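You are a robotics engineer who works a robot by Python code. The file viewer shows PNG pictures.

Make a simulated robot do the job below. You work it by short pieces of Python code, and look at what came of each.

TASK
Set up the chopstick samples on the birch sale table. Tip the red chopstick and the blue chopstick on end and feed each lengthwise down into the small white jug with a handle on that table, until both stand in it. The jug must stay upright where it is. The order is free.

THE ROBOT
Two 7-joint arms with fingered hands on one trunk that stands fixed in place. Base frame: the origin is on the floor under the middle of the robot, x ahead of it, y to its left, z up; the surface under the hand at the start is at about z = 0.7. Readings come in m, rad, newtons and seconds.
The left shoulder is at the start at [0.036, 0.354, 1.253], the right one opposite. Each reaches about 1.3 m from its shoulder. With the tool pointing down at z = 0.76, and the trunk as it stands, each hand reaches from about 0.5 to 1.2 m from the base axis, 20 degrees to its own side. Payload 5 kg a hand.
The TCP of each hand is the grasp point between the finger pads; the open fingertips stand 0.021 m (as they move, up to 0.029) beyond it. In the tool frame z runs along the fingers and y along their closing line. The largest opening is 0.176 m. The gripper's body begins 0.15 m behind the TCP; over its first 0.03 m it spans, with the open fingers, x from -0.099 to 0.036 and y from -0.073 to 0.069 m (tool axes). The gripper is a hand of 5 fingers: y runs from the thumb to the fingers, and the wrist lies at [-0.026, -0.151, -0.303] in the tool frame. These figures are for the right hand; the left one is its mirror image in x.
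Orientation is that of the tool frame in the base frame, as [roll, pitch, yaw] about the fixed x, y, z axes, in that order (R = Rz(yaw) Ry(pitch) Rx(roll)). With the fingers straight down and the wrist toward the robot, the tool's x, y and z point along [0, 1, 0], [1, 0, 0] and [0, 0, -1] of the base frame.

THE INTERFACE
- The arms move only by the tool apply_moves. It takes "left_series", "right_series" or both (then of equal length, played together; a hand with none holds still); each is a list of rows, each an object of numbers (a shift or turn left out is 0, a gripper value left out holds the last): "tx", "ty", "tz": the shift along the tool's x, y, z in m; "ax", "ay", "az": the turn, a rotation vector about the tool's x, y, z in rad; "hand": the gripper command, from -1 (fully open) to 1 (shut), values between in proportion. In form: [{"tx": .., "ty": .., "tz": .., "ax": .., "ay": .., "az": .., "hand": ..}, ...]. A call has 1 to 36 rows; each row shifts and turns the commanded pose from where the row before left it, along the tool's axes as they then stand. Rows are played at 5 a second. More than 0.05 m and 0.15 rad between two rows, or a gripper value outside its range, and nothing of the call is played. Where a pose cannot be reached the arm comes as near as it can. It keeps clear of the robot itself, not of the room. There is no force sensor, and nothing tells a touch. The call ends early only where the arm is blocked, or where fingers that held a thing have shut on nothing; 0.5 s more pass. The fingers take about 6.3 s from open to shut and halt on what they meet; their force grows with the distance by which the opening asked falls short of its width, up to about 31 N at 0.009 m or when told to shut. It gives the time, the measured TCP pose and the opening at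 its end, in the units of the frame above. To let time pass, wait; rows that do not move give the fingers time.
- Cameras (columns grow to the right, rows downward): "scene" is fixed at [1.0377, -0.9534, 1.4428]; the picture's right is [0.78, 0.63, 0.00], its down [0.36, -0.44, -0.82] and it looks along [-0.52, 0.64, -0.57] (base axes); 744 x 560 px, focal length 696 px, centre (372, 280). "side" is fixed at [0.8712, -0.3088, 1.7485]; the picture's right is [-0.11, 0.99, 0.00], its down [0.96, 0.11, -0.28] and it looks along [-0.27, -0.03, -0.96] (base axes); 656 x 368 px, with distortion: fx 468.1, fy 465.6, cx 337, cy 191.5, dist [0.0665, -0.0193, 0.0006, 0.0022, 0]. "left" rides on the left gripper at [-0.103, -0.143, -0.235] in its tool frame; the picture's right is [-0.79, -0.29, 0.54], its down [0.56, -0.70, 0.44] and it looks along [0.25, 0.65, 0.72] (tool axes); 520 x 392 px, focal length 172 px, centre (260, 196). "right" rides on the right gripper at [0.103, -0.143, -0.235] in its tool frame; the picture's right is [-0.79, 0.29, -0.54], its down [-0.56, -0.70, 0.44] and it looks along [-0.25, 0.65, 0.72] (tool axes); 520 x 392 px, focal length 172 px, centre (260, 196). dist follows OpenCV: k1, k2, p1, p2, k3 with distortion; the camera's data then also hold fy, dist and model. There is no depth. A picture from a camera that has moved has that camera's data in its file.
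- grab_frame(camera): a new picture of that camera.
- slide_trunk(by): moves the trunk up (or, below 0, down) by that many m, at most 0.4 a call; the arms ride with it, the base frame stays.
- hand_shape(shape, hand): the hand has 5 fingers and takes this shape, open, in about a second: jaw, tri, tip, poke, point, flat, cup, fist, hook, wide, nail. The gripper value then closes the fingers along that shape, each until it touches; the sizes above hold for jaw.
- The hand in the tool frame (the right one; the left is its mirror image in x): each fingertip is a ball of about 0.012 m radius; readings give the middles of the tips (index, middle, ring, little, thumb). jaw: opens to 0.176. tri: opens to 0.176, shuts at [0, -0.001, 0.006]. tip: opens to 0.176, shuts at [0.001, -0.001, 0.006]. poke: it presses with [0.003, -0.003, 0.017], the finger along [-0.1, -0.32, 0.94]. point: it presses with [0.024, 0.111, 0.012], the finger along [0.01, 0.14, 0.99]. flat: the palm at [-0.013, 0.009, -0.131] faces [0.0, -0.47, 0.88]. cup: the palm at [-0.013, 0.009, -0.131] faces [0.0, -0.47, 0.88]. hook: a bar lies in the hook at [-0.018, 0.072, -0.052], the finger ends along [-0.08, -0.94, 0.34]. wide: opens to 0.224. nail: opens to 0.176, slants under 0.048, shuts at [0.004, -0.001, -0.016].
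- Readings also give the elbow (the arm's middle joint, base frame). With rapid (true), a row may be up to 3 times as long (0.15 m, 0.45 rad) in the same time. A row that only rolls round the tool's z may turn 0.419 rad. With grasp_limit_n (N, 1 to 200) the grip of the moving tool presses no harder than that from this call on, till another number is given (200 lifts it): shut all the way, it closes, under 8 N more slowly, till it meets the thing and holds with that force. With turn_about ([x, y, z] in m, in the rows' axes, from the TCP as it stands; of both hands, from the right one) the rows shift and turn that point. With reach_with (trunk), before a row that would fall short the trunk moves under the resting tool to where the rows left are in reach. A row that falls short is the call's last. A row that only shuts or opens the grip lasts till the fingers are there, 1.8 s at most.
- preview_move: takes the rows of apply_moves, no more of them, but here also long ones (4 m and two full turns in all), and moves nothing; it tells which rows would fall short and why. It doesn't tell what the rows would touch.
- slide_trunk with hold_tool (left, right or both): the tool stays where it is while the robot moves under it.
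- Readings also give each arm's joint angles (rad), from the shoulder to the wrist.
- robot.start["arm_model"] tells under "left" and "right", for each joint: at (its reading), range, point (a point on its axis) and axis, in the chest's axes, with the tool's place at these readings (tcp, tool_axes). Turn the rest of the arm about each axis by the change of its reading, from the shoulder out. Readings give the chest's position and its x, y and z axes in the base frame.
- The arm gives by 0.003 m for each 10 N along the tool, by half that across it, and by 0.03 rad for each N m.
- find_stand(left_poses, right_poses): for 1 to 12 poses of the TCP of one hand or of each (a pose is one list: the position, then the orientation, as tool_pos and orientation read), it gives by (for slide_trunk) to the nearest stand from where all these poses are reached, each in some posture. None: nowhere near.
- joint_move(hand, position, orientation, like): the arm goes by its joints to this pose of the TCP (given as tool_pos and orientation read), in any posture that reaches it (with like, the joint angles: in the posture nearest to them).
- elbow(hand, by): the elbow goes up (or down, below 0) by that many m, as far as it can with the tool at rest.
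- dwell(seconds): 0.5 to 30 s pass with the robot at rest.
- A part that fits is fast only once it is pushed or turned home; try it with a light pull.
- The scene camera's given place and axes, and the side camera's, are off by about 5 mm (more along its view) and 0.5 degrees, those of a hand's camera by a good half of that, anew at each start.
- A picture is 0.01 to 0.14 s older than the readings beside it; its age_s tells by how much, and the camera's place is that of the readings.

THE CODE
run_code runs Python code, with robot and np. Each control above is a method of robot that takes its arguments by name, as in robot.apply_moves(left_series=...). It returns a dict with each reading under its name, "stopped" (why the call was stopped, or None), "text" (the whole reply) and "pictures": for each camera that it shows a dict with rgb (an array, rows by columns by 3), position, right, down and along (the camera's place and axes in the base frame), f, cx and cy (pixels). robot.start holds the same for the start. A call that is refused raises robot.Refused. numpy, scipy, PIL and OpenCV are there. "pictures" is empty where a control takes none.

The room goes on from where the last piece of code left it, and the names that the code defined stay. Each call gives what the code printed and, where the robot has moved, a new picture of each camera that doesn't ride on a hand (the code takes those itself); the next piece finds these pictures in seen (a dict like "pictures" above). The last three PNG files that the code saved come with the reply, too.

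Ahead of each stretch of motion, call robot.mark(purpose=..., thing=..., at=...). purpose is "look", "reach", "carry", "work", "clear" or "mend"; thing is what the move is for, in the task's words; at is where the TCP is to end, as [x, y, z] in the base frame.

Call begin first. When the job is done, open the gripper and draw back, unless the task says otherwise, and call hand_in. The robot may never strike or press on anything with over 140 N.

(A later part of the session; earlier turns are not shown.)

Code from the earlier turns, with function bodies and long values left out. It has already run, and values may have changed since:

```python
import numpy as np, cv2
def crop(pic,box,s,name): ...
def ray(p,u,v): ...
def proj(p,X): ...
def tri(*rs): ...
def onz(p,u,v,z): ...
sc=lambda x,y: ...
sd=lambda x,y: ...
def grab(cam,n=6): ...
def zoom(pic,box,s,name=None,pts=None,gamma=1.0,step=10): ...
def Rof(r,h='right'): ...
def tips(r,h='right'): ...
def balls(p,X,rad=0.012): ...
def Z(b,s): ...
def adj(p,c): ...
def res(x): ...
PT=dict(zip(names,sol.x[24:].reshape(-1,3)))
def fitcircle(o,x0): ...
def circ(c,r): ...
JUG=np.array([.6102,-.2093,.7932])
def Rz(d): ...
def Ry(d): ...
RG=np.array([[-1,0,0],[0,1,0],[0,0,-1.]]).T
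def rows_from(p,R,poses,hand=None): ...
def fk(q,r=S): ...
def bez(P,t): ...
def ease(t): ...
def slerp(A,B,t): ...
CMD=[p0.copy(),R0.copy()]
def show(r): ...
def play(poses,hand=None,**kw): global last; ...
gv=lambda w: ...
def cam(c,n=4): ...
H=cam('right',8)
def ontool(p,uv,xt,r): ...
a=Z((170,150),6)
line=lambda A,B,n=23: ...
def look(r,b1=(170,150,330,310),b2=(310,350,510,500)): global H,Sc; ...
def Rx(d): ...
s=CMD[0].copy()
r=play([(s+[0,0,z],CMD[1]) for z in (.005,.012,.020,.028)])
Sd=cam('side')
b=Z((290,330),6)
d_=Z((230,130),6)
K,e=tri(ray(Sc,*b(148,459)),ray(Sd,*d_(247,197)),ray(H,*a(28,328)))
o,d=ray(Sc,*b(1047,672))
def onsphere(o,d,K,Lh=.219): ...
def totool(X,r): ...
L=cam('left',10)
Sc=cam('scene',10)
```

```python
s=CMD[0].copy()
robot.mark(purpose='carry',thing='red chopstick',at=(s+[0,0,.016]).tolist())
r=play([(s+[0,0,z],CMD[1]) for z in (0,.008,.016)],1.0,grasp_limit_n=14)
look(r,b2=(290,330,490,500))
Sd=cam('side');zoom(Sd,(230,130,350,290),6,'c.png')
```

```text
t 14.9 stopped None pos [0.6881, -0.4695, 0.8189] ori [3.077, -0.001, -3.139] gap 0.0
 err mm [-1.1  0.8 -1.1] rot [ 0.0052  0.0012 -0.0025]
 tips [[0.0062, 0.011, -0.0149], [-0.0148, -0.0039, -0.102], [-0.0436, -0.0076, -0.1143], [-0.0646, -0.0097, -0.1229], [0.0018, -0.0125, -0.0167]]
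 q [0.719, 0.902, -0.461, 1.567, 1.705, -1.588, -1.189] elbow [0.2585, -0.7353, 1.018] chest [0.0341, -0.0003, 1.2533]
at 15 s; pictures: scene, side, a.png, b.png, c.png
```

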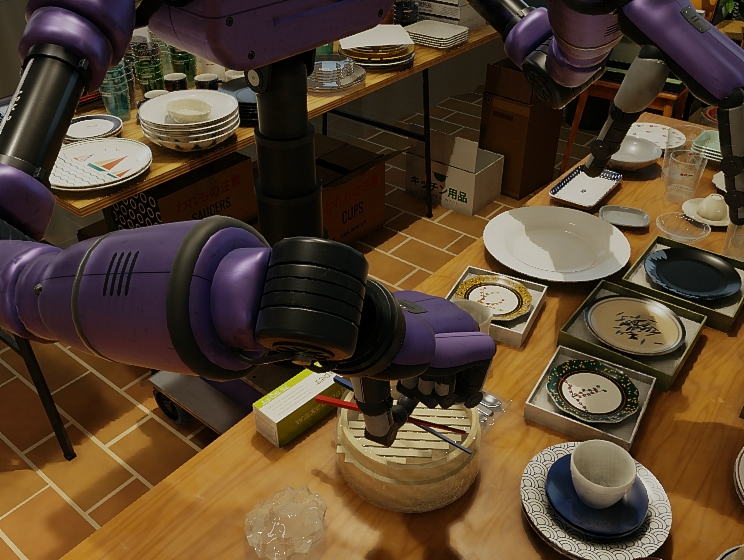

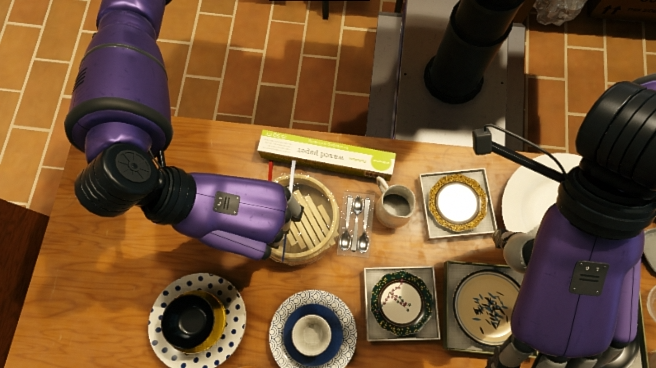

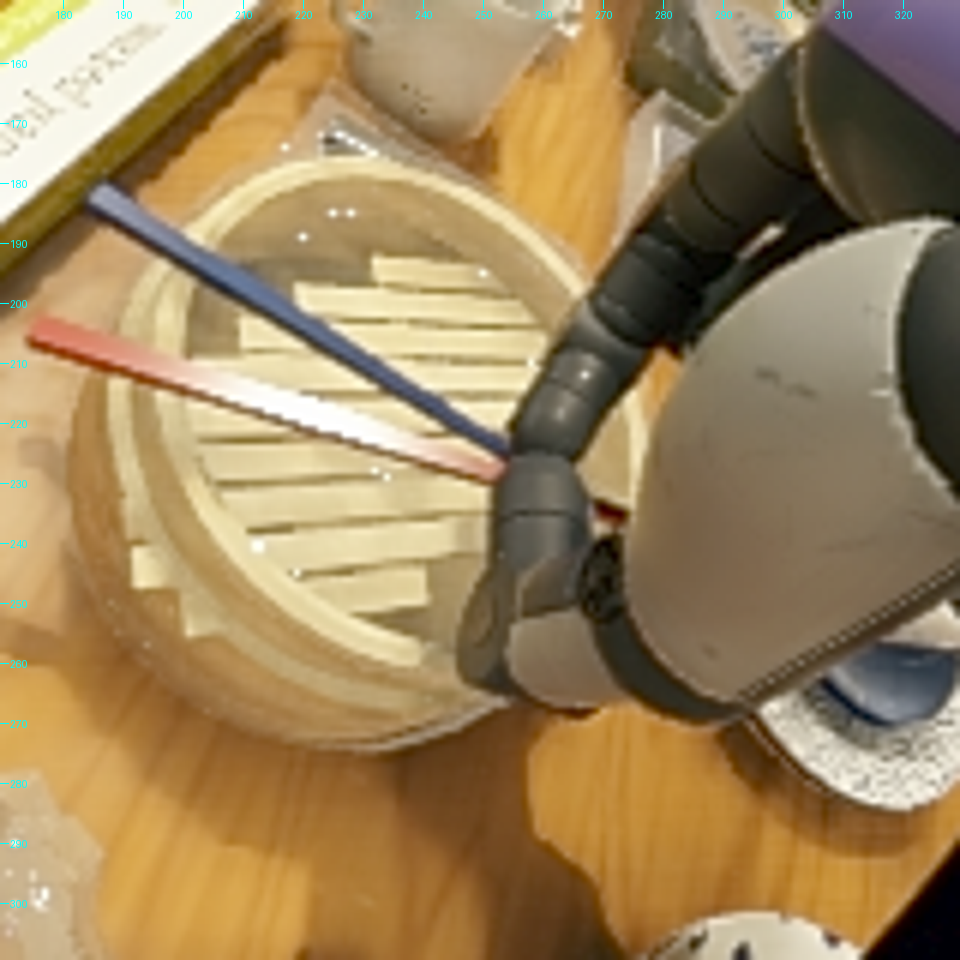

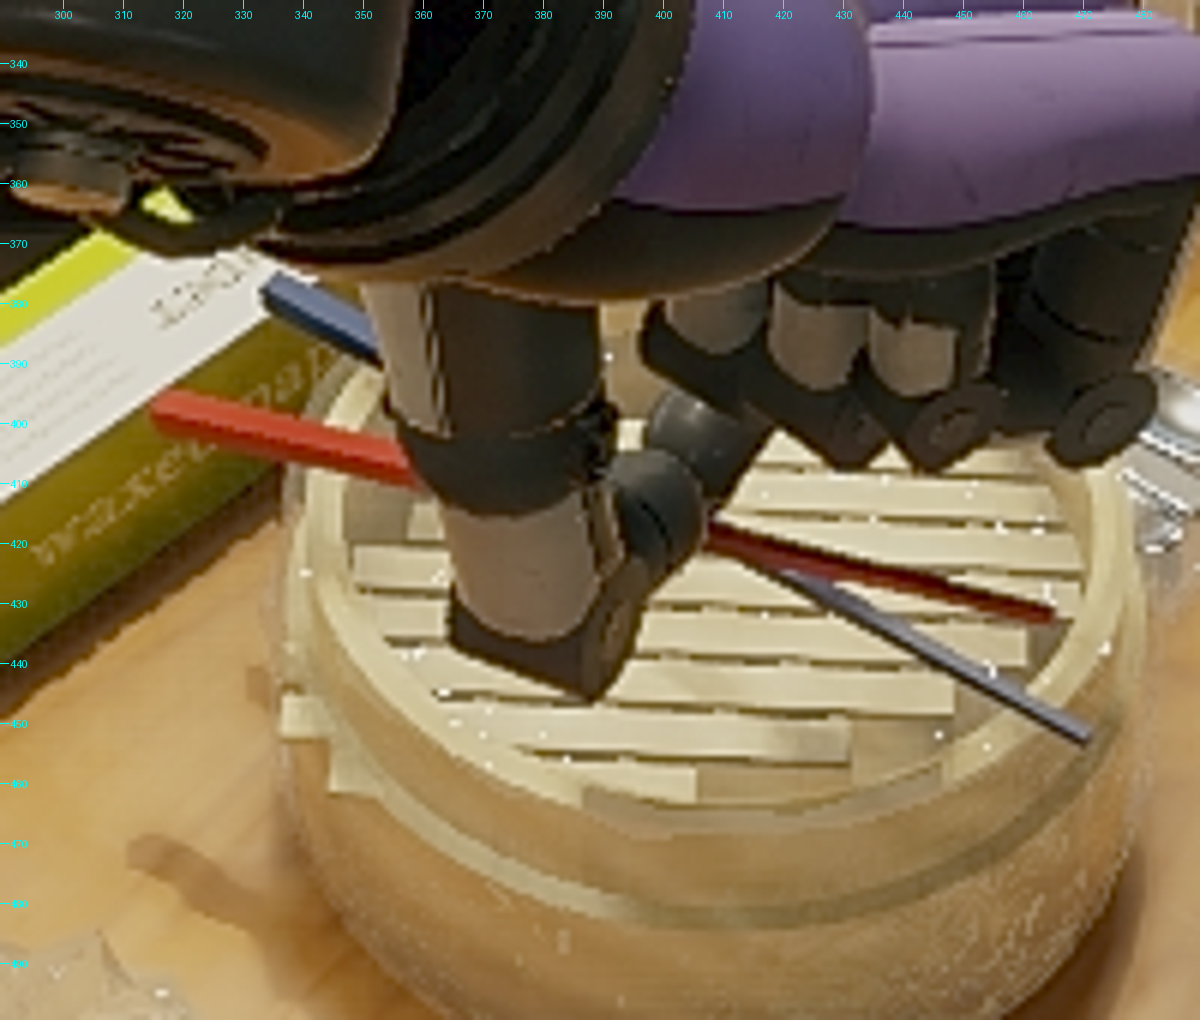

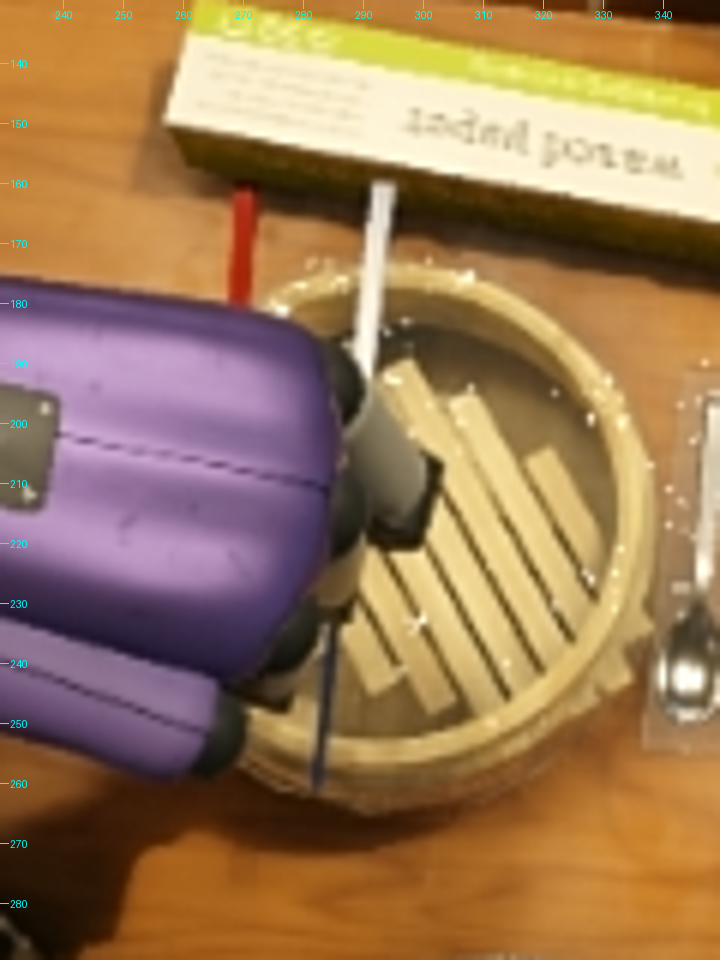

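```python
K,e=tri(ray(Sc,*b(152,411)),ray(Sd,*d_(245,184)),ray(H,*a(30,329)));print(K,e)
T=onsphere(*ray(Sc,*b(1054,616)),K)[0]
Kt,Tt=totool(K,r),totool(T,r);print(Kt,Tt)
from scipy.optimize import brentq
def updir(al,la):
    al,la=np.radians([al,la]);return np.array([np.sin(la)*np.cos(al),np.sin(la)*np.sin(al),np.cos(la)])
def frame(u,v):
    u=u/np.linalg.norm(u);v=v-u*(u@v);v/=np.linalg.norm(v);return np.array([u,v,np.cross(u,v)]).T
def stickpose(foot,al,la,psi):
    # stick leans by la toward azimuth al; pinch axis near azimuth psi+90
    R=frame(updir(al,la),Rz(psi)@[0,1.,0])@frame(Tt-Kt,np.array([0,1.,0])).T
    return np.array(foot)-R@Kt,R
HS=np.array([[.006,.011,-.015,.013],[.008,.04,-.022,.014],[.01,.056,-.04,.014],[.012,.072,-.055,.016],[.016,.06,-.09,.016],[.02,.045,-.135,.025],
[-.02,.055,-.06,.016],[-.05,.055,-.065,.016],[-.08,.055,-.075,.016],[-.015,.01,-.075,.014],[-.045,.01,-.085,.014],[-.07,.01,-.095,.014],
[-.03,.045,-.135,.025],[-.08,.04,-.145,.025],[.002,-.013,-.017,.013],[.002,-.045,-.023,.016],[.002,-.045,-.05,.016],[.002,-.045,-.08,.02],[.004,-.052,-.125,.023],[.005,-.06,-.17,.03],
[-.07,-.01,-.19,.035],[0,-.01,-.19,.035],[-.03,-.07,-.23,.05],[-.026,-.15,-.30,.07],[.103,-.143,-.235,.035]])
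LS=np.array([[.715,-.069,1.015,.014],[.725,-.069,1.045,.016],[.74,-.069,1.1,.022],[.755,-.07,1.19,.035],[.673,-.171,1.255,.035],[.665,-.043,1.32,.07],[.916,-.08,1.013,.014]])
def clr(p,R):
    X=p+HS[:,:3]@R.T; st=p+np.linspace(Kt,Tt,12)@R.T
    dl=(np.linalg.norm(X[:,None]-LS[None,:,:3],axis=2)-HS[:,3:]-LS[:,3]).min()
    ds=(np.linalg.norm(st[:,None]-LS[None,:,:3],axis=2)-LS[:,3]).min()
    return round(dl,3),round(ds,3),round((X[:,2]-HS[:,3]).min(),3),X[-1].round(3)
for psi in (0,10,20,30):
    ps=[stickpose([.58,-.35,.85],psi/2,60,psi/2),stickpose(JUG+[0,0,.018],psi,35,psi),stickpose(JUG+[0,0,.005],psi,14,psi),stickpose([.59,-.209,.715],0,15,psi),stickpose([.585,-.205,.713],-10,28,psi)]
    print(psi,robot.preview_move(right_series=rows_from(*CMD,ps))['text'].split('\n')[0])
    for p_,R_ in ps: print('   ',p_,clr(p_,R_))
```

```text
[ 0.5542 -0.4903  0.7941] [0.0018, 0.0024, 0.0022]
[ 0.1339 -0.022   0.0236] [-0.0776  0.0124 -0.0218]
0 every row is in reach
    [ 0.7017 -0.3496  0.9145] (np.float64(0.181), np.float64(0.277), np.float64(0.915), array([ 0.513, -0.483,  1.096]))
    [ 0.6933 -0.2089  0.9211] (np.float64(0.069), np.float64(0.13), np.float64(0.915), array([ 0.445, -0.342,  1.005]))
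    [ 0.6484 -0.2089  0.9305] (np.float64(0.109), np.float64(0.136), np.float64(0.885), array([ 0.387, -0.342,  0.92 ]))
    [ 0.6305 -0.2086  0.8467] (np.float64(0.131), np.float64(0.165), np.float64(0.806), array([ 0.369, -0.342,  0.841]))
    [ 0.6531 -0.2158  0.8322] (np.float64(0.117), np.float64(0.177), np.float64(0.82), array([ 0.391, -0.343,  0.875]))
10 every row is in reach
    [ 0.7012 -0.339   0.9145] (np.float64(0.172), np.float64(0.262), np.float64(0.915), array([ 0.524, -0.488,  1.096]))
    [ 0.6919 -0.1945  0.9211] (np.float64(0.057), np.float64(0.108), np.float64(0.915), array([ 0.471, -0.369,  1.005]))
    [ 0.6477 -0.2023  0.9305] (np.float64(0.115), np.float64(0.127), np.float64(0.885), array([ 0.413, -0.379,  0.92 ]))
    [ 0.6303 -0.2078  0.8467] (np.float64(0.14), np.float64(0.165), np.float64(0.799), array([ 0.394, -0.381,  0.834]))
    [ 0.653  -0.215   0.8324] (np.float64(0.125), np.float64(0.177), np.float64(0.816), array([ 0.411, -0.379,  0.861]))
20 every row is in reach
    [ 0.6998 -0.3285  0.9145] (np.float64(0.163), np.float64(0.245), np.float64(0.915), array([ 0.537, -0.492,  1.096]))
    [ 0.6881 -0.1805  0.9211] (np.float64(0.049), np.float64(0.087), np.float64(0.915), array([ 0.501, -0.39 ,  1.005]))
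    [ 0.6459 -0.1959  0.9305] (np.float64(0.122), np.float64(0.12), np.float64(0.885), array([ 0.446, -0.41 ,  0.92 ]))
    [ 0.6301 -0.207   0.8468] (np.float64(0.149), np.float64(0.165), np.float64(0.791), array([ 0.425, -0.416,  0.826]))
    [ 0.6528 -0.2143  0.8325] (np.float64(0.134), np.float64(0.177), np.float64(0.81), array([ 0.436, -0.412,  0.845]))
30 every row is in reach
    [ 0.6975 -0.3181  0.9145] (np.float64(0.154), np.float64(0.229), np.float64(0.915), array([ 0.549, -0.496,  1.096]))
    [ 0.6819 -0.1674  0.9211] (np.float64(0.045), np.float64(0.067), np.float64(0.915), array([ 0.534, -0.407,  1.005]))
    [ 0.643  -0.1899  0.9305] (np.float64(0.128), np.float64(0.114), np.float64(0.885), array([ 0.483, -0.436,  0.92 ]))
    [ 0.6297 -0.2062  0.8469] (np.float64(0.158), np.float64(0.165), np.float64(0.781), array([ 0.461, -0.445,  0.816]))
    [ 0.6525 -0.2135  0.8328] (np.float64(0.144), np.float64(0.177), np.float64(0.791), array([ 0.467, -0.441,  0.826]))
at 15 s; pictures: scene, side
```

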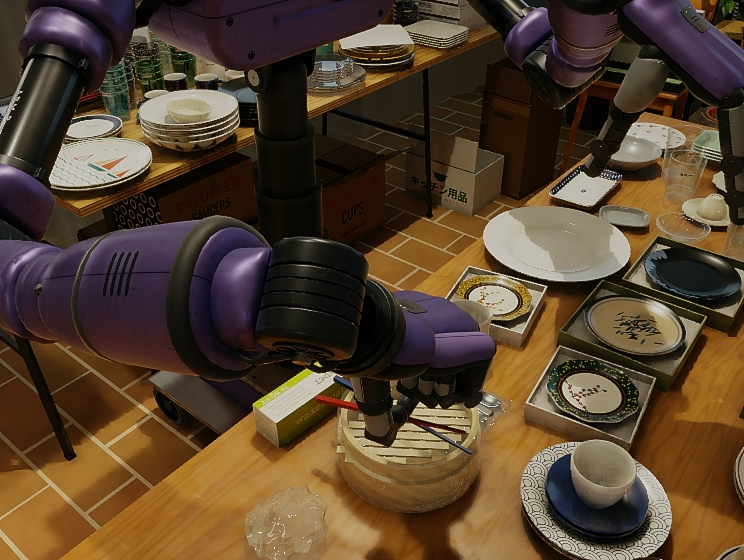

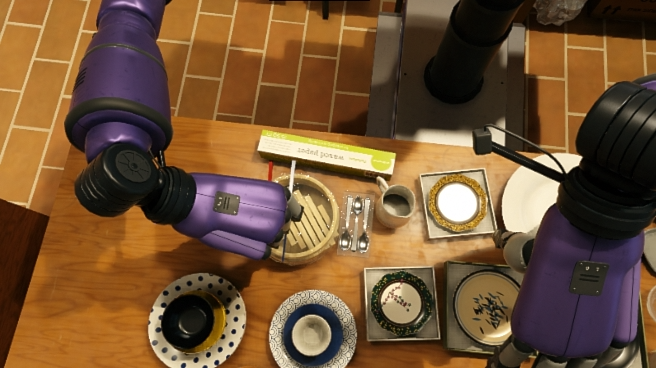

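```python
def carry(foot1,R1,N,lift=.065):
    f0=CMD[0]+CMD[1]@Kt;R_0=CMD[1].copy()
    ps=[]
    for i in range(N):
        t=ease((i+1)/N)
        R=slerp(R_0,R1,t**1.5)
        f=bez([f0,f0+[.002,.005,lift],foot1+[-.008,-.06,.035],foot1],t)
        ps.append((f-R@Kt,R))
    return ps
f1=JUG+[0,0,.02];p1,R1=stickpose(f1,8,33,8)
ps=carry(f1,R1,20)
print(robot.preview_move(right_series=rows_from(*CMD,ps))['text'].split('\n')[0])
robot.mark(purpose='carry',thing='red chopstick',at=p1.tolist())
r=play(ps)
def pred(r): return np.array(r['right_tool_pos'])+np.array([Kt,Tt])@Rof(r).T
def look2(r):
    global H,Sc,Sd,L
    H=cam('right',8);Sc=cam('scene');Sd=cam('side');L=cam('left',6);X=pred(r)
    zoom(H,(130,140,330,300),5,'a.png',proj(H,X),.75)
    zoom(Sc,(400,180,620,390),5,'b.png',proj(Sc,X),.7)
    zoom(Sd,(340,150,480,280),7,'c.png',proj(Sd,X),.8)
look2(r)
```

```text
every row is in reach
t 19.1 stopped None pos [0.688, -0.1985, 0.9239] ori [2.965, 0.767, 3.07] gap 0.0
 err mm [-0.5441 -0.6213 -2.0124] rot [ 0.0049  0.0027 -0.0027]
 tips [[0.0067, 0.0109, -0.0139], [-0.0148, -0.0039, -0.102], [-0.0436, -0.0076, -0.1143], [-0.0646, -0.0097, -0.1229], [0.0018, -0.0125, -0.0167]]
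 q [0.496, 0.796, -0.463, 2.29, 1.051, -1.009, -0.916] elbow [0.2148, -0.6971, 0.9364] chest [0.034, -0.0002, 1.2532]
at 19 s; pictures: scene, side, a.png, b.png, c.png
```

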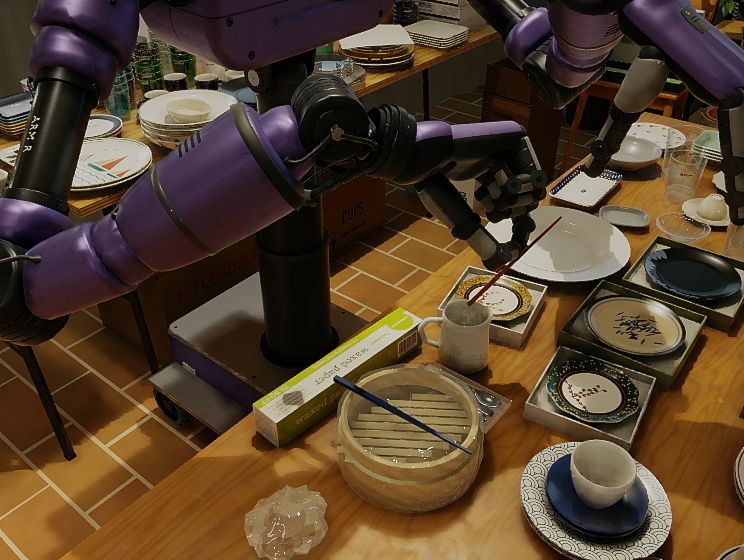

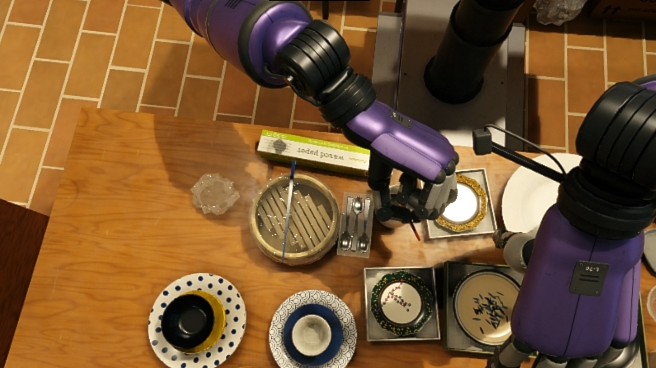

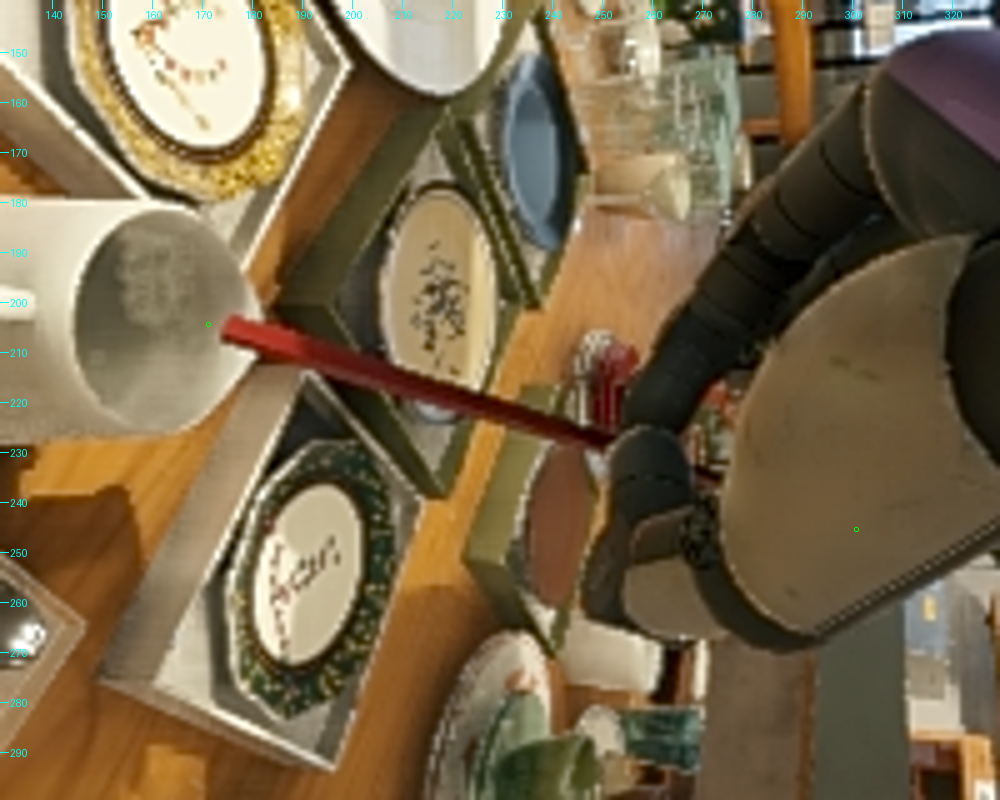

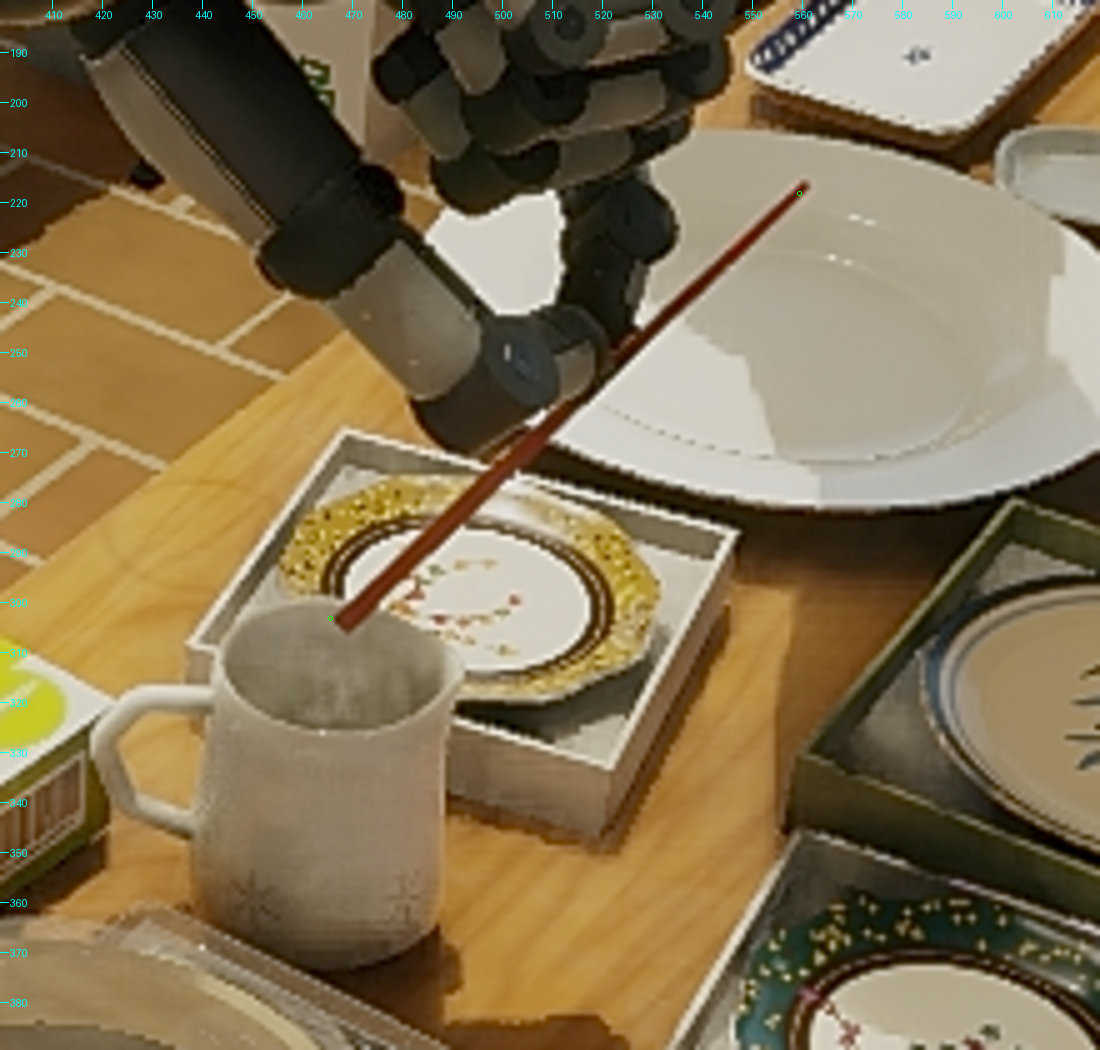

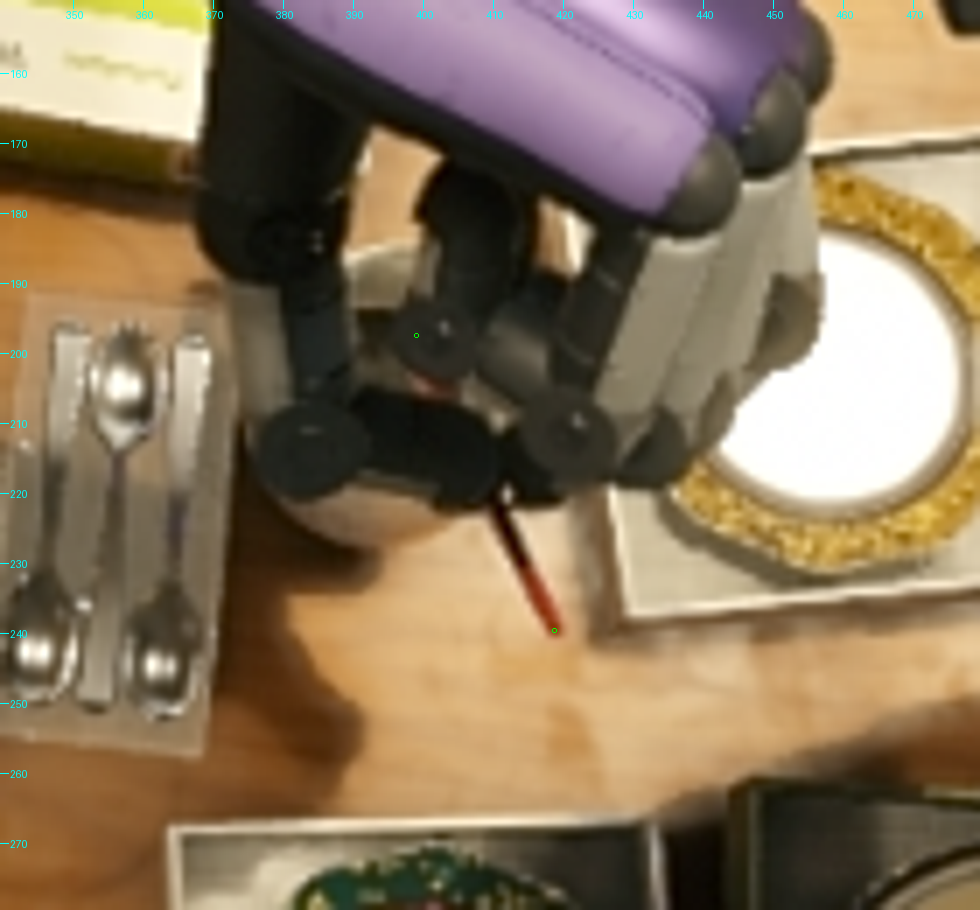

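```python
a2=Z((130,140),5);b2=Z((400,180),5);c2=Z((340,150),7)
K,e1=tri(ray(Sc,*b2(340,625)),ray(H,*a2(226,328)));T,e2=tri(ray(Sc,*b2(806,184)),ray(Sd,*c2(558,636)))
print(K,e1,T,e2,np.linalg.norm(K-T))
Kt,Tt=totool(K,r),totool(T,r);print(Kt,Tt)
CMD[0]=CMD[0]+[-.001,0,-.001]   # known offset of my bookkeeping
from scipy.interpolate import PchipInterpolator
def az(a): return np.array([np.cos(np.radians(a)),np.sin(np.radians(a)),0])
def cur_state():
    u=CMD[1]@(Tt-Kt);u/=np.linalg.norm(u)
    return np.r_[CMD[0]+CMD[1]@Kt,np.degrees(np.arctan2(u[1],u[0])),np.degrees(np.arccos(u[2]))]
c0=cur_state();print(c0)
J=lambda rr,a,z:np.r_[(JUG+rr*az(a))[:2],z]
keys=[(0,*c0,8),(6,*J(0,0,.801),-5,12,8),(15,*J(-.016,-15,.728),-18,13,8),(21,*J(-.020,-20,.7145),-20,28,8)]
keys=np.array(keys);F=PchipInterpolator(keys[:,0],keys[:,1:])
ps=[stickpose(F(i)[:3],*F(i)[3:]) for i in range(1,22)]
print(np.round([list(x.values()) for x in rows_from(*CMD,ps)],3)[:3])
pv=robot.preview_move(right_series=rows_from(*CMD,ps))['text'].split('\n')[0];print(pv,clr(*ps[14]),clr(*ps[-1]))
assert pv.startswith('every')
robot.mark(purpose='carry',thing='red chopstick',at=ps[-1][0].tolist())
r=play(ps);print(pred(r))
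look2(r)
```

```text
[ 0.6133 -0.2092  0.8119] [0.0019, 0.0019] [ 0.7295 -0.1925  0.9976] [0.0002, 0.0002] 0.21966703334546916
[ 0.1308 -0.0209  0.0262] [-0.0806  0.0132 -0.0227]
[ 0.6131 -0.208   0.8127  7.7783 32.0998]
[[ 0.003 -0.003 -0.011 -0.02  -0.082  0.015]
 [ 0.003 -0.002 -0.01  -0.017 -0.081  0.008]
 [ 0.004 -0.001 -0.009 -0.015 -0.073  0.003]]
every row is in reach (np.float64(0.148), np.float64(0.169), np.float64(0.795), array([ 0.384, -0.376,  0.83 ])) (np.float64(0.136), np.float64(0.187), np.float64(0.813), array([ 0.404, -0.375,  0.851]))
t 23.8 stopped None pos [0.6545, -0.2235, 0.8308] ori [2.645, 0.807, 2.744] gap 0.0
 err mm [-0.0187  0.1549 -1.1639] rot [ 0.0009  0.0058 -0.0055]
 tips [[0.0057, 0.0104, -0.0149], [-0.0148, -0.0038, -0.1035], [-0.0437, -0.0065, -0.1142], [-0.0646, -0.0097, -0.1229], [0.0018, -0.0125, -0.0167]]
 q [0.068, 0.867, -0.377, 2.274, 0.991, -0.497, -1.049] elbow [0.0712, -0.7245, 0.9177] chest [0.0337, -0.0003, 1.2536]
[[ 0.5907 -0.2032  0.7135]
 [ 0.6887 -0.2371  0.9072]]
at 24 s; pictures: scene, side, a.png, b.png, c.png
```

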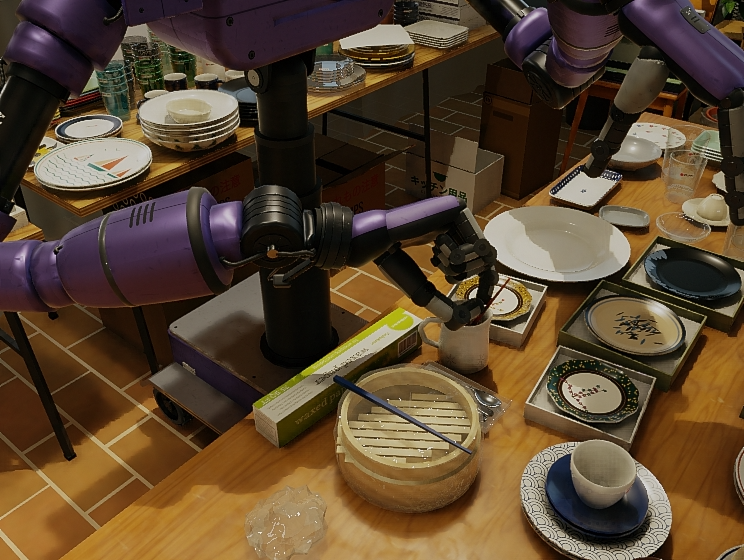

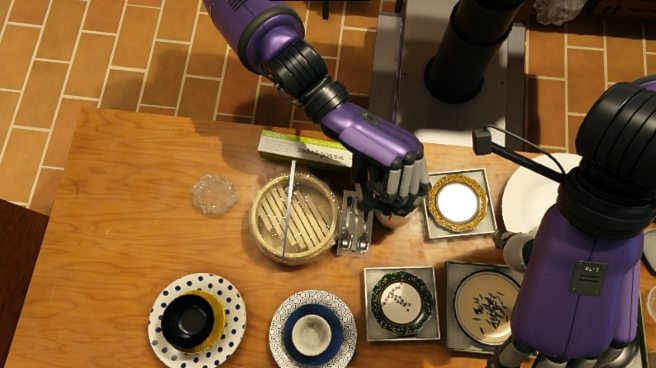

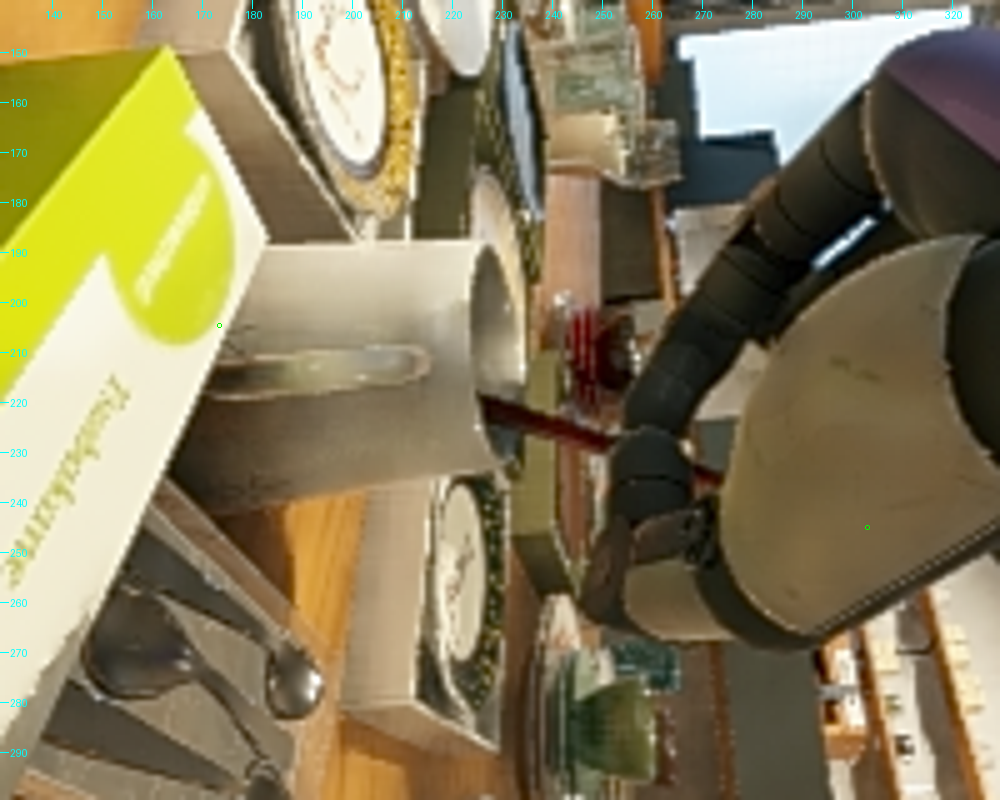

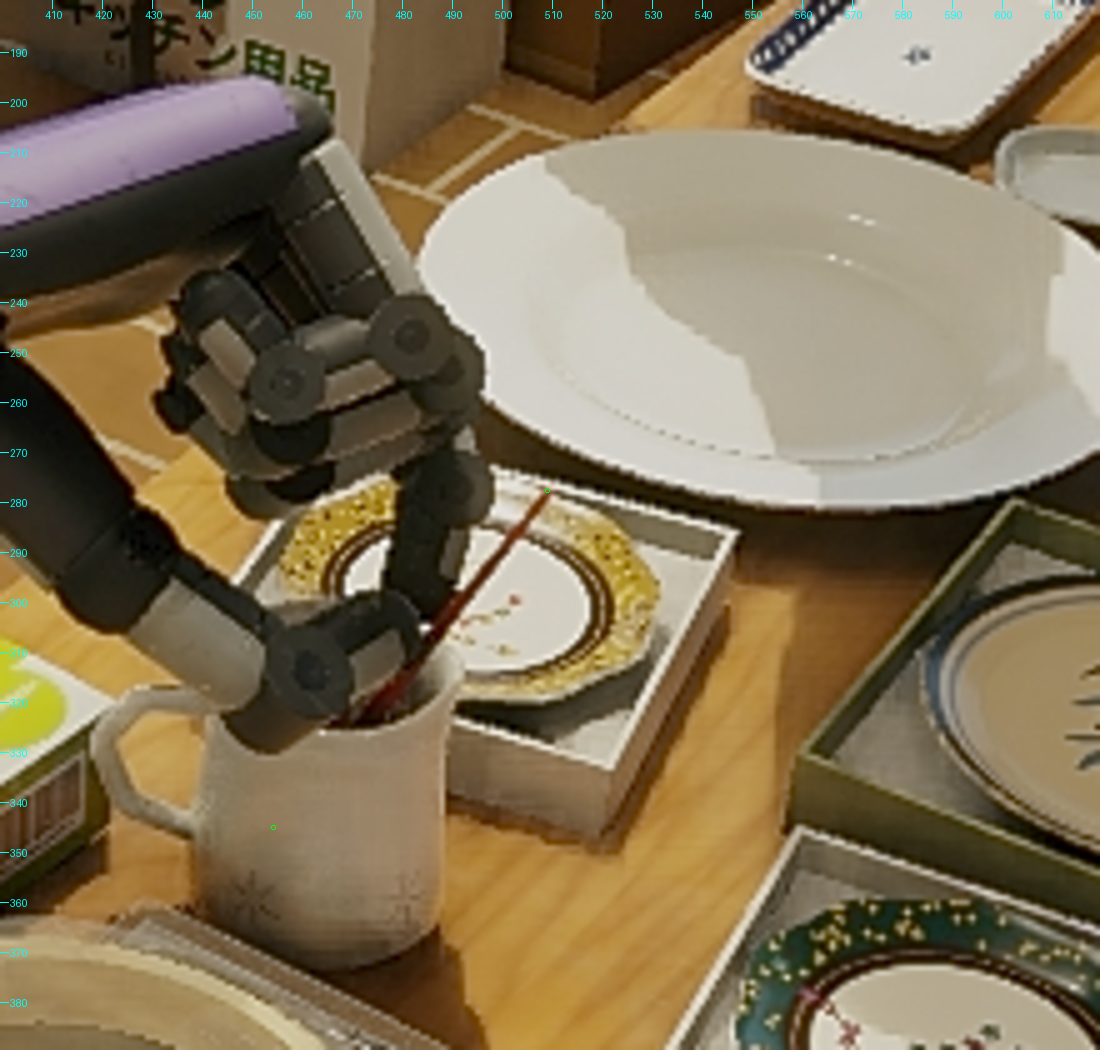

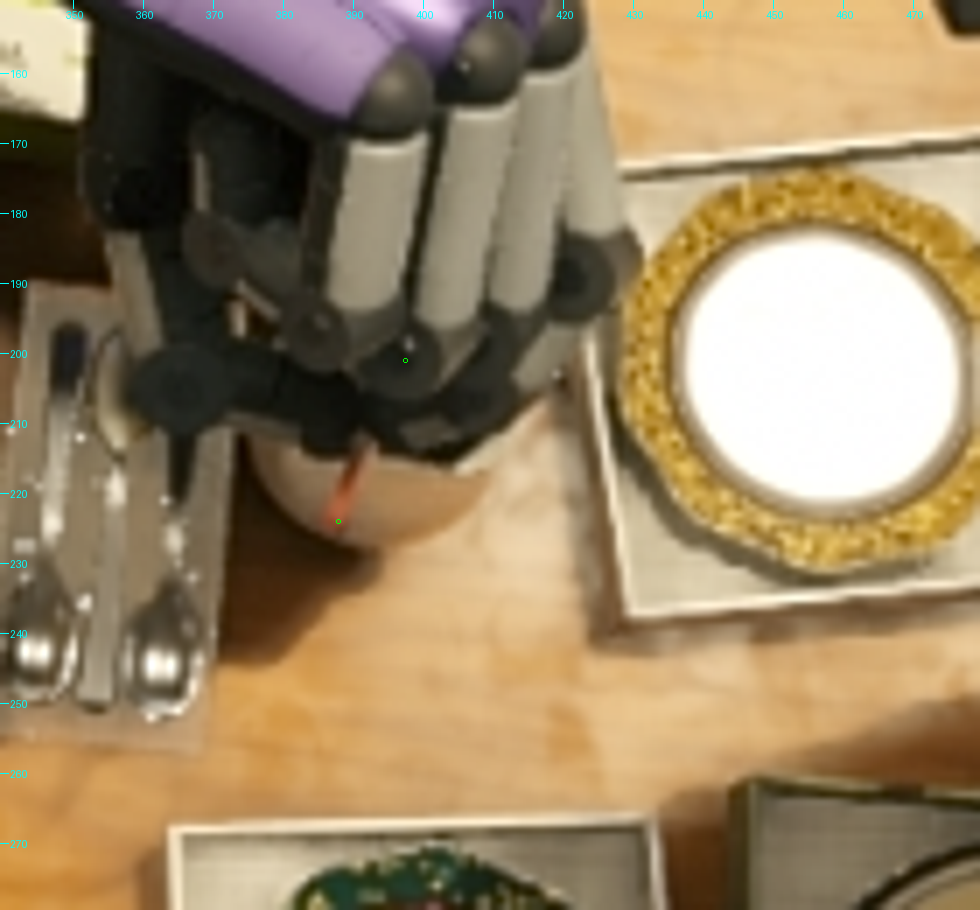

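```python
s=CMD[0].copy();Rr=CMD[1].copy();e=s-.035*Rr[:,2]
robot.mark(purpose='clear',thing='red chopstick',at=e.tolist())
r=play([(s,Rr),(s+(e-s)*.2,Rr),(s+(e-s)*.55,Rr),(e,Rr)],gv(.019))
look2(r)
```

```text
t 25.9 stopped None pos [0.6264, -0.2307, 0.8522] ori [2.642, 0.813, 2.739] gap 0.0204
 err mm [-1.0406 -0.3004 -0.8894] rot [ 0.0015 -0.0011 -0.0054]
 tips [[0.0038, 0.0238, -0.014], [-0.0147, -0.007, -0.0832], [-0.0437, -0.0118, -0.0969], [-0.0635, -0.0135, -0.1083], [0.0028, -0.024, -0.0174]]
 q [-0.003, 0.908, -0.314, 2.354, 0.963, -0.499, -0.997] elbow [0.0495, -0.7412, 0.9372] chest [0.0341, -0.0003, 1.2536]
at 26 s; pictures: scene, side, a.png, b.png, c.png
```

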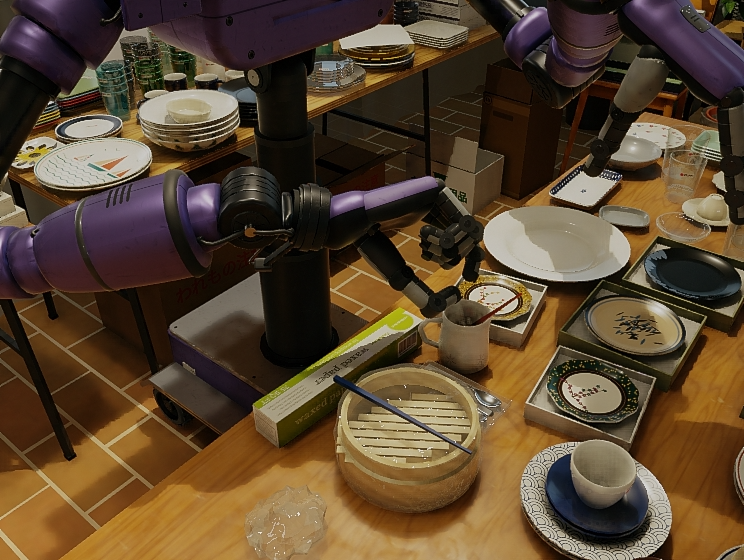

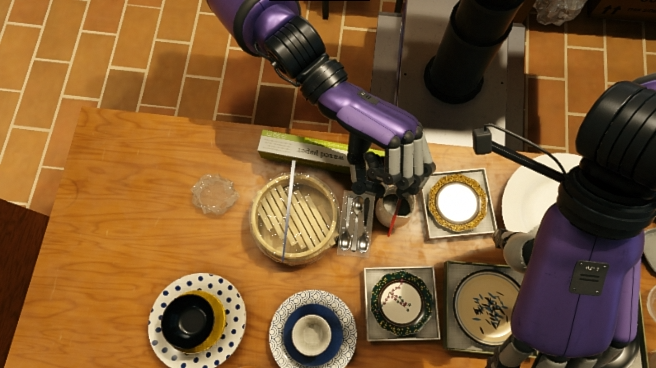

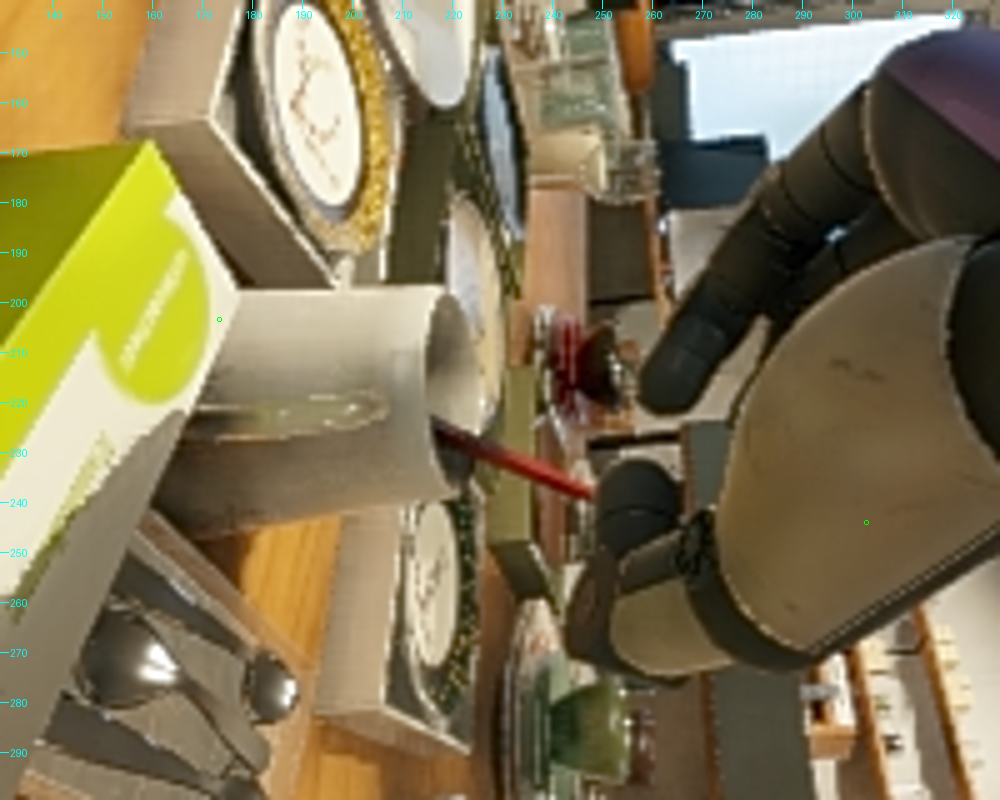

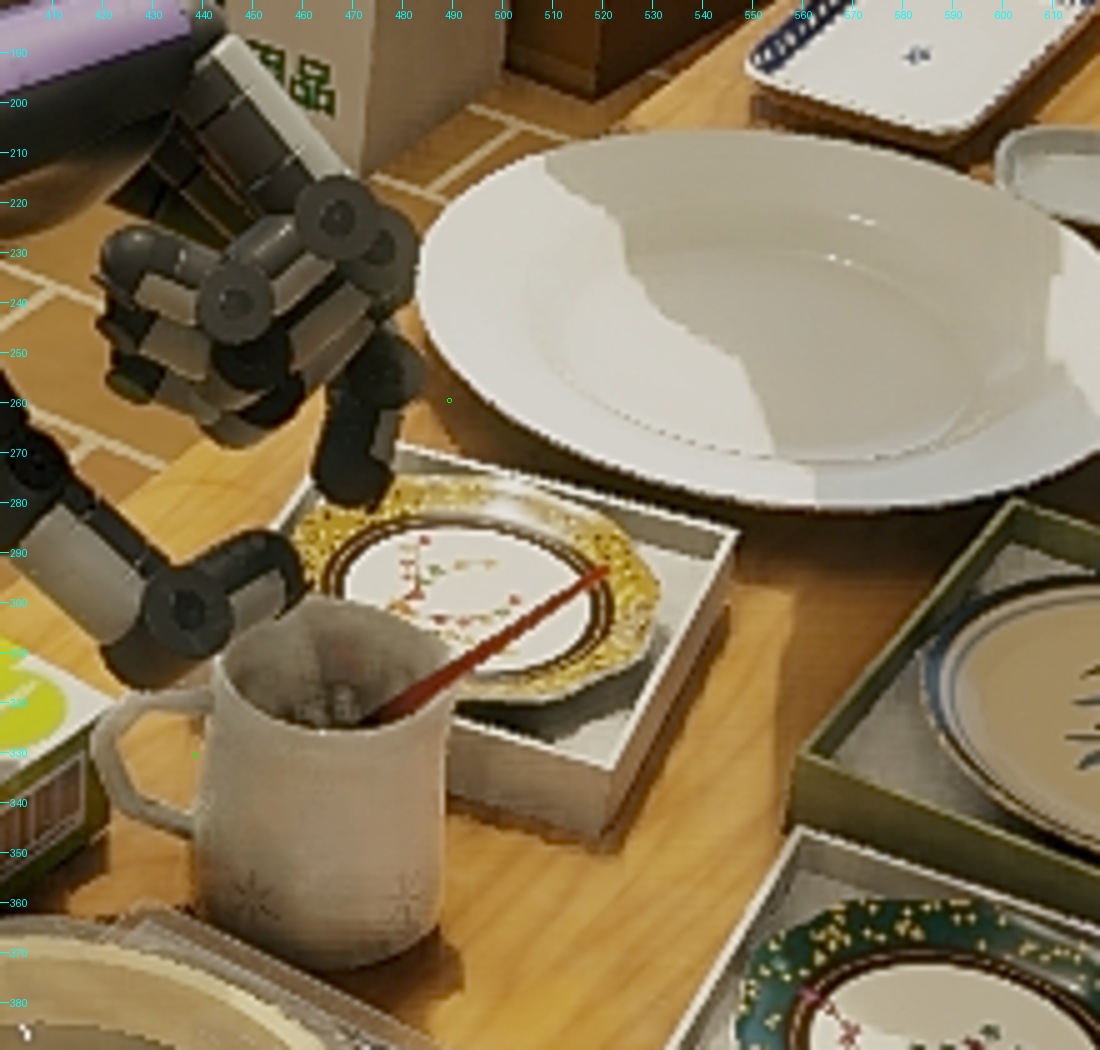

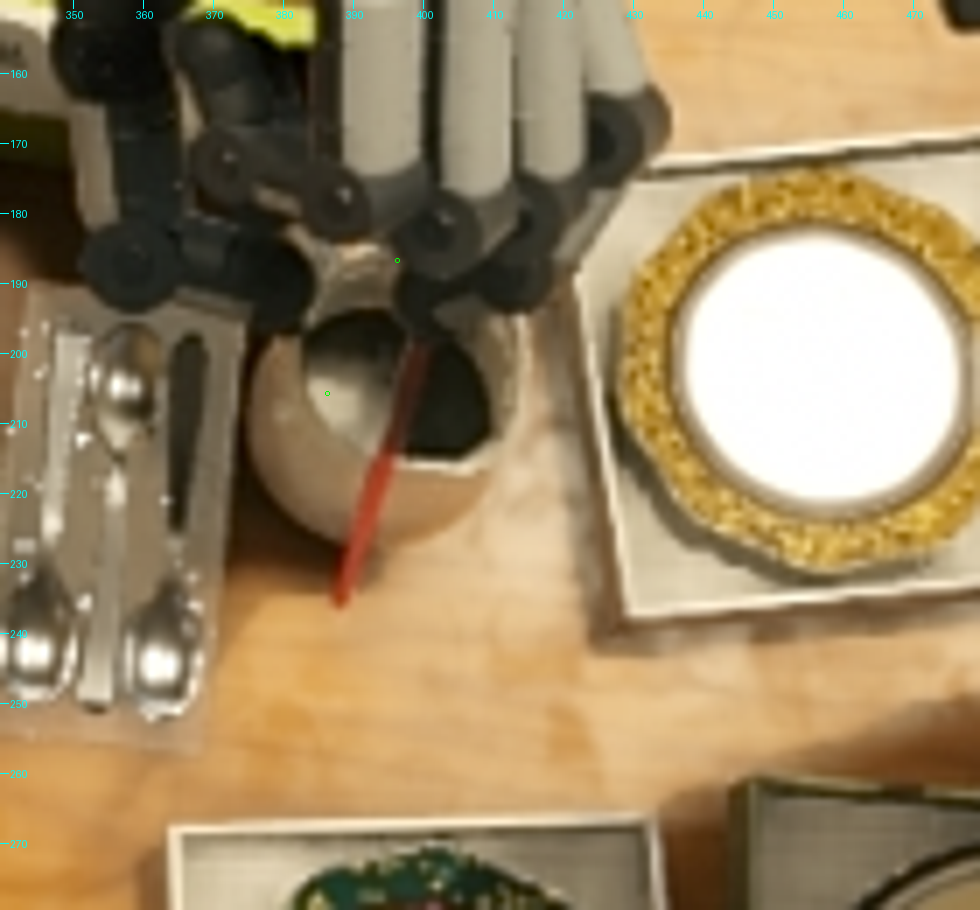

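```python
RT,e1=tri(ray(Sc,*b2(609,568)),ray(Sd,*c2(339,606)))
RM=onz(Sd,*c2(383,460),.795);u=(RT-RM)/np.linalg.norm(RT-RM);RK=RT-.2195*u
print(RT,e1,RM,RK,np.degrees(np.arccos(u[2])),np.degrees(np.arctan2(u[1],u[0])))
def segd(X,A,B):
    X=np.atleast_2d(X);t=np.clip((X-A)@(B-A)/((B-A)@(B-A)),0,1);return np.linalg.norm(X-A-t[:,None]*(B-A),axis=1)
def clr_red(p,R): return (segd(p+HS[:,:3]@R.T,RK,RT)-HS[:,3]).min()
RB=Rz(-5)@Rx(4)@RG
hov=np.array([.6773,-.4378,.797]);s=CMD[0].copy();Rr=CMD[1].copy()
N=16
ps=[(bez([s,s+[-.005,-.06,.04],hov+[0,0,.085],hov],ease((i+1)/N)),slerp(Rr,RB,ease((i+1)/(N-2)))) for i in range(N)]
print([round(clr_red(*p_),3) for p_ in ps]);print([clr(*p_)[2] for p_ in ps])
pv=robot.preview_move(right_series=rows_from(*CMD,ps))['text'].split('\n')[0];print(pv)
assert pv.startswith('every') and min(clr_red(*p_) for p_ in ps)>.03
robot.mark(purpose='reach',thing='blue chopstick',at=[.6773,-.4378,.778])
r=play(ps)
look(r,b2=(310,330,510,500))
BL=line(PT['bluK'],PT['bluT'])
zoom(H,(170,150,330,310),6,'a.png',proj(H,BL),.65);zoom(Sc,(310,330,510,500),6,'b.png',proj(Sc,BL),.65)
```

```text
[ 0.7077 -0.2331  0.8875] [0.0004, 0.0004] [ 0.6442 -0.2157  0.795 ] [ 0.585  -0.1994  0.7087] 35.43164309197258 -15.385677021569483
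[np.float64(0.052), np.float64(0.054), np.float64(0.058), np.float64(0.064), np.float64(0.069), np.float64(0.074), np.float64(0.083), np.float64(0.093), np.float64(0.098), np.float64(0.104), np.float64(0.112), np.float64(0.118), np.float64(0.122), np.float64(0.125), np.float64(0.126), np.float64(0.126)]
[np.float64(0.836), np.float64(0.841), np.float64(0.847), np.float64(0.855), np.float64(0.861), np.float64(0.867), np.float64(0.869), np.float64(0.868), np.float64(0.864), np.float64(0.857), np.float64(0.846), np.float64(0.834), np.float64(0.821), np.float64(0.81), np.float64(0.803), np.float64(0.8)]
every row is in reach
t 29.5 stopped None pos [0.6764, -0.4373, 0.7981] ori [3.076, -0.004, 3.058] gap 0.0196
 err mm [-0.9  0.5  1.1] rot [ 0.0042  0.0042 -0.0034]
 tips [[0.0084, 0.0226, -0.0145], [-0.0186, -0.0067, -0.0809], [-0.0437, -0.0118, -0.0969], [-0.0635, -0.0135, -0.1083], [0.0028, -0.024, -0.0174]]
 q [0.684, 0.949, -0.532, 1.656, 1.712, -1.429, -1.089] elbow [0.2381, -0.7493, 1.0222] chest [0.034, -0.0003, 1.2534]
at 29 s; pictures: scene, side, a.png, b.png
```

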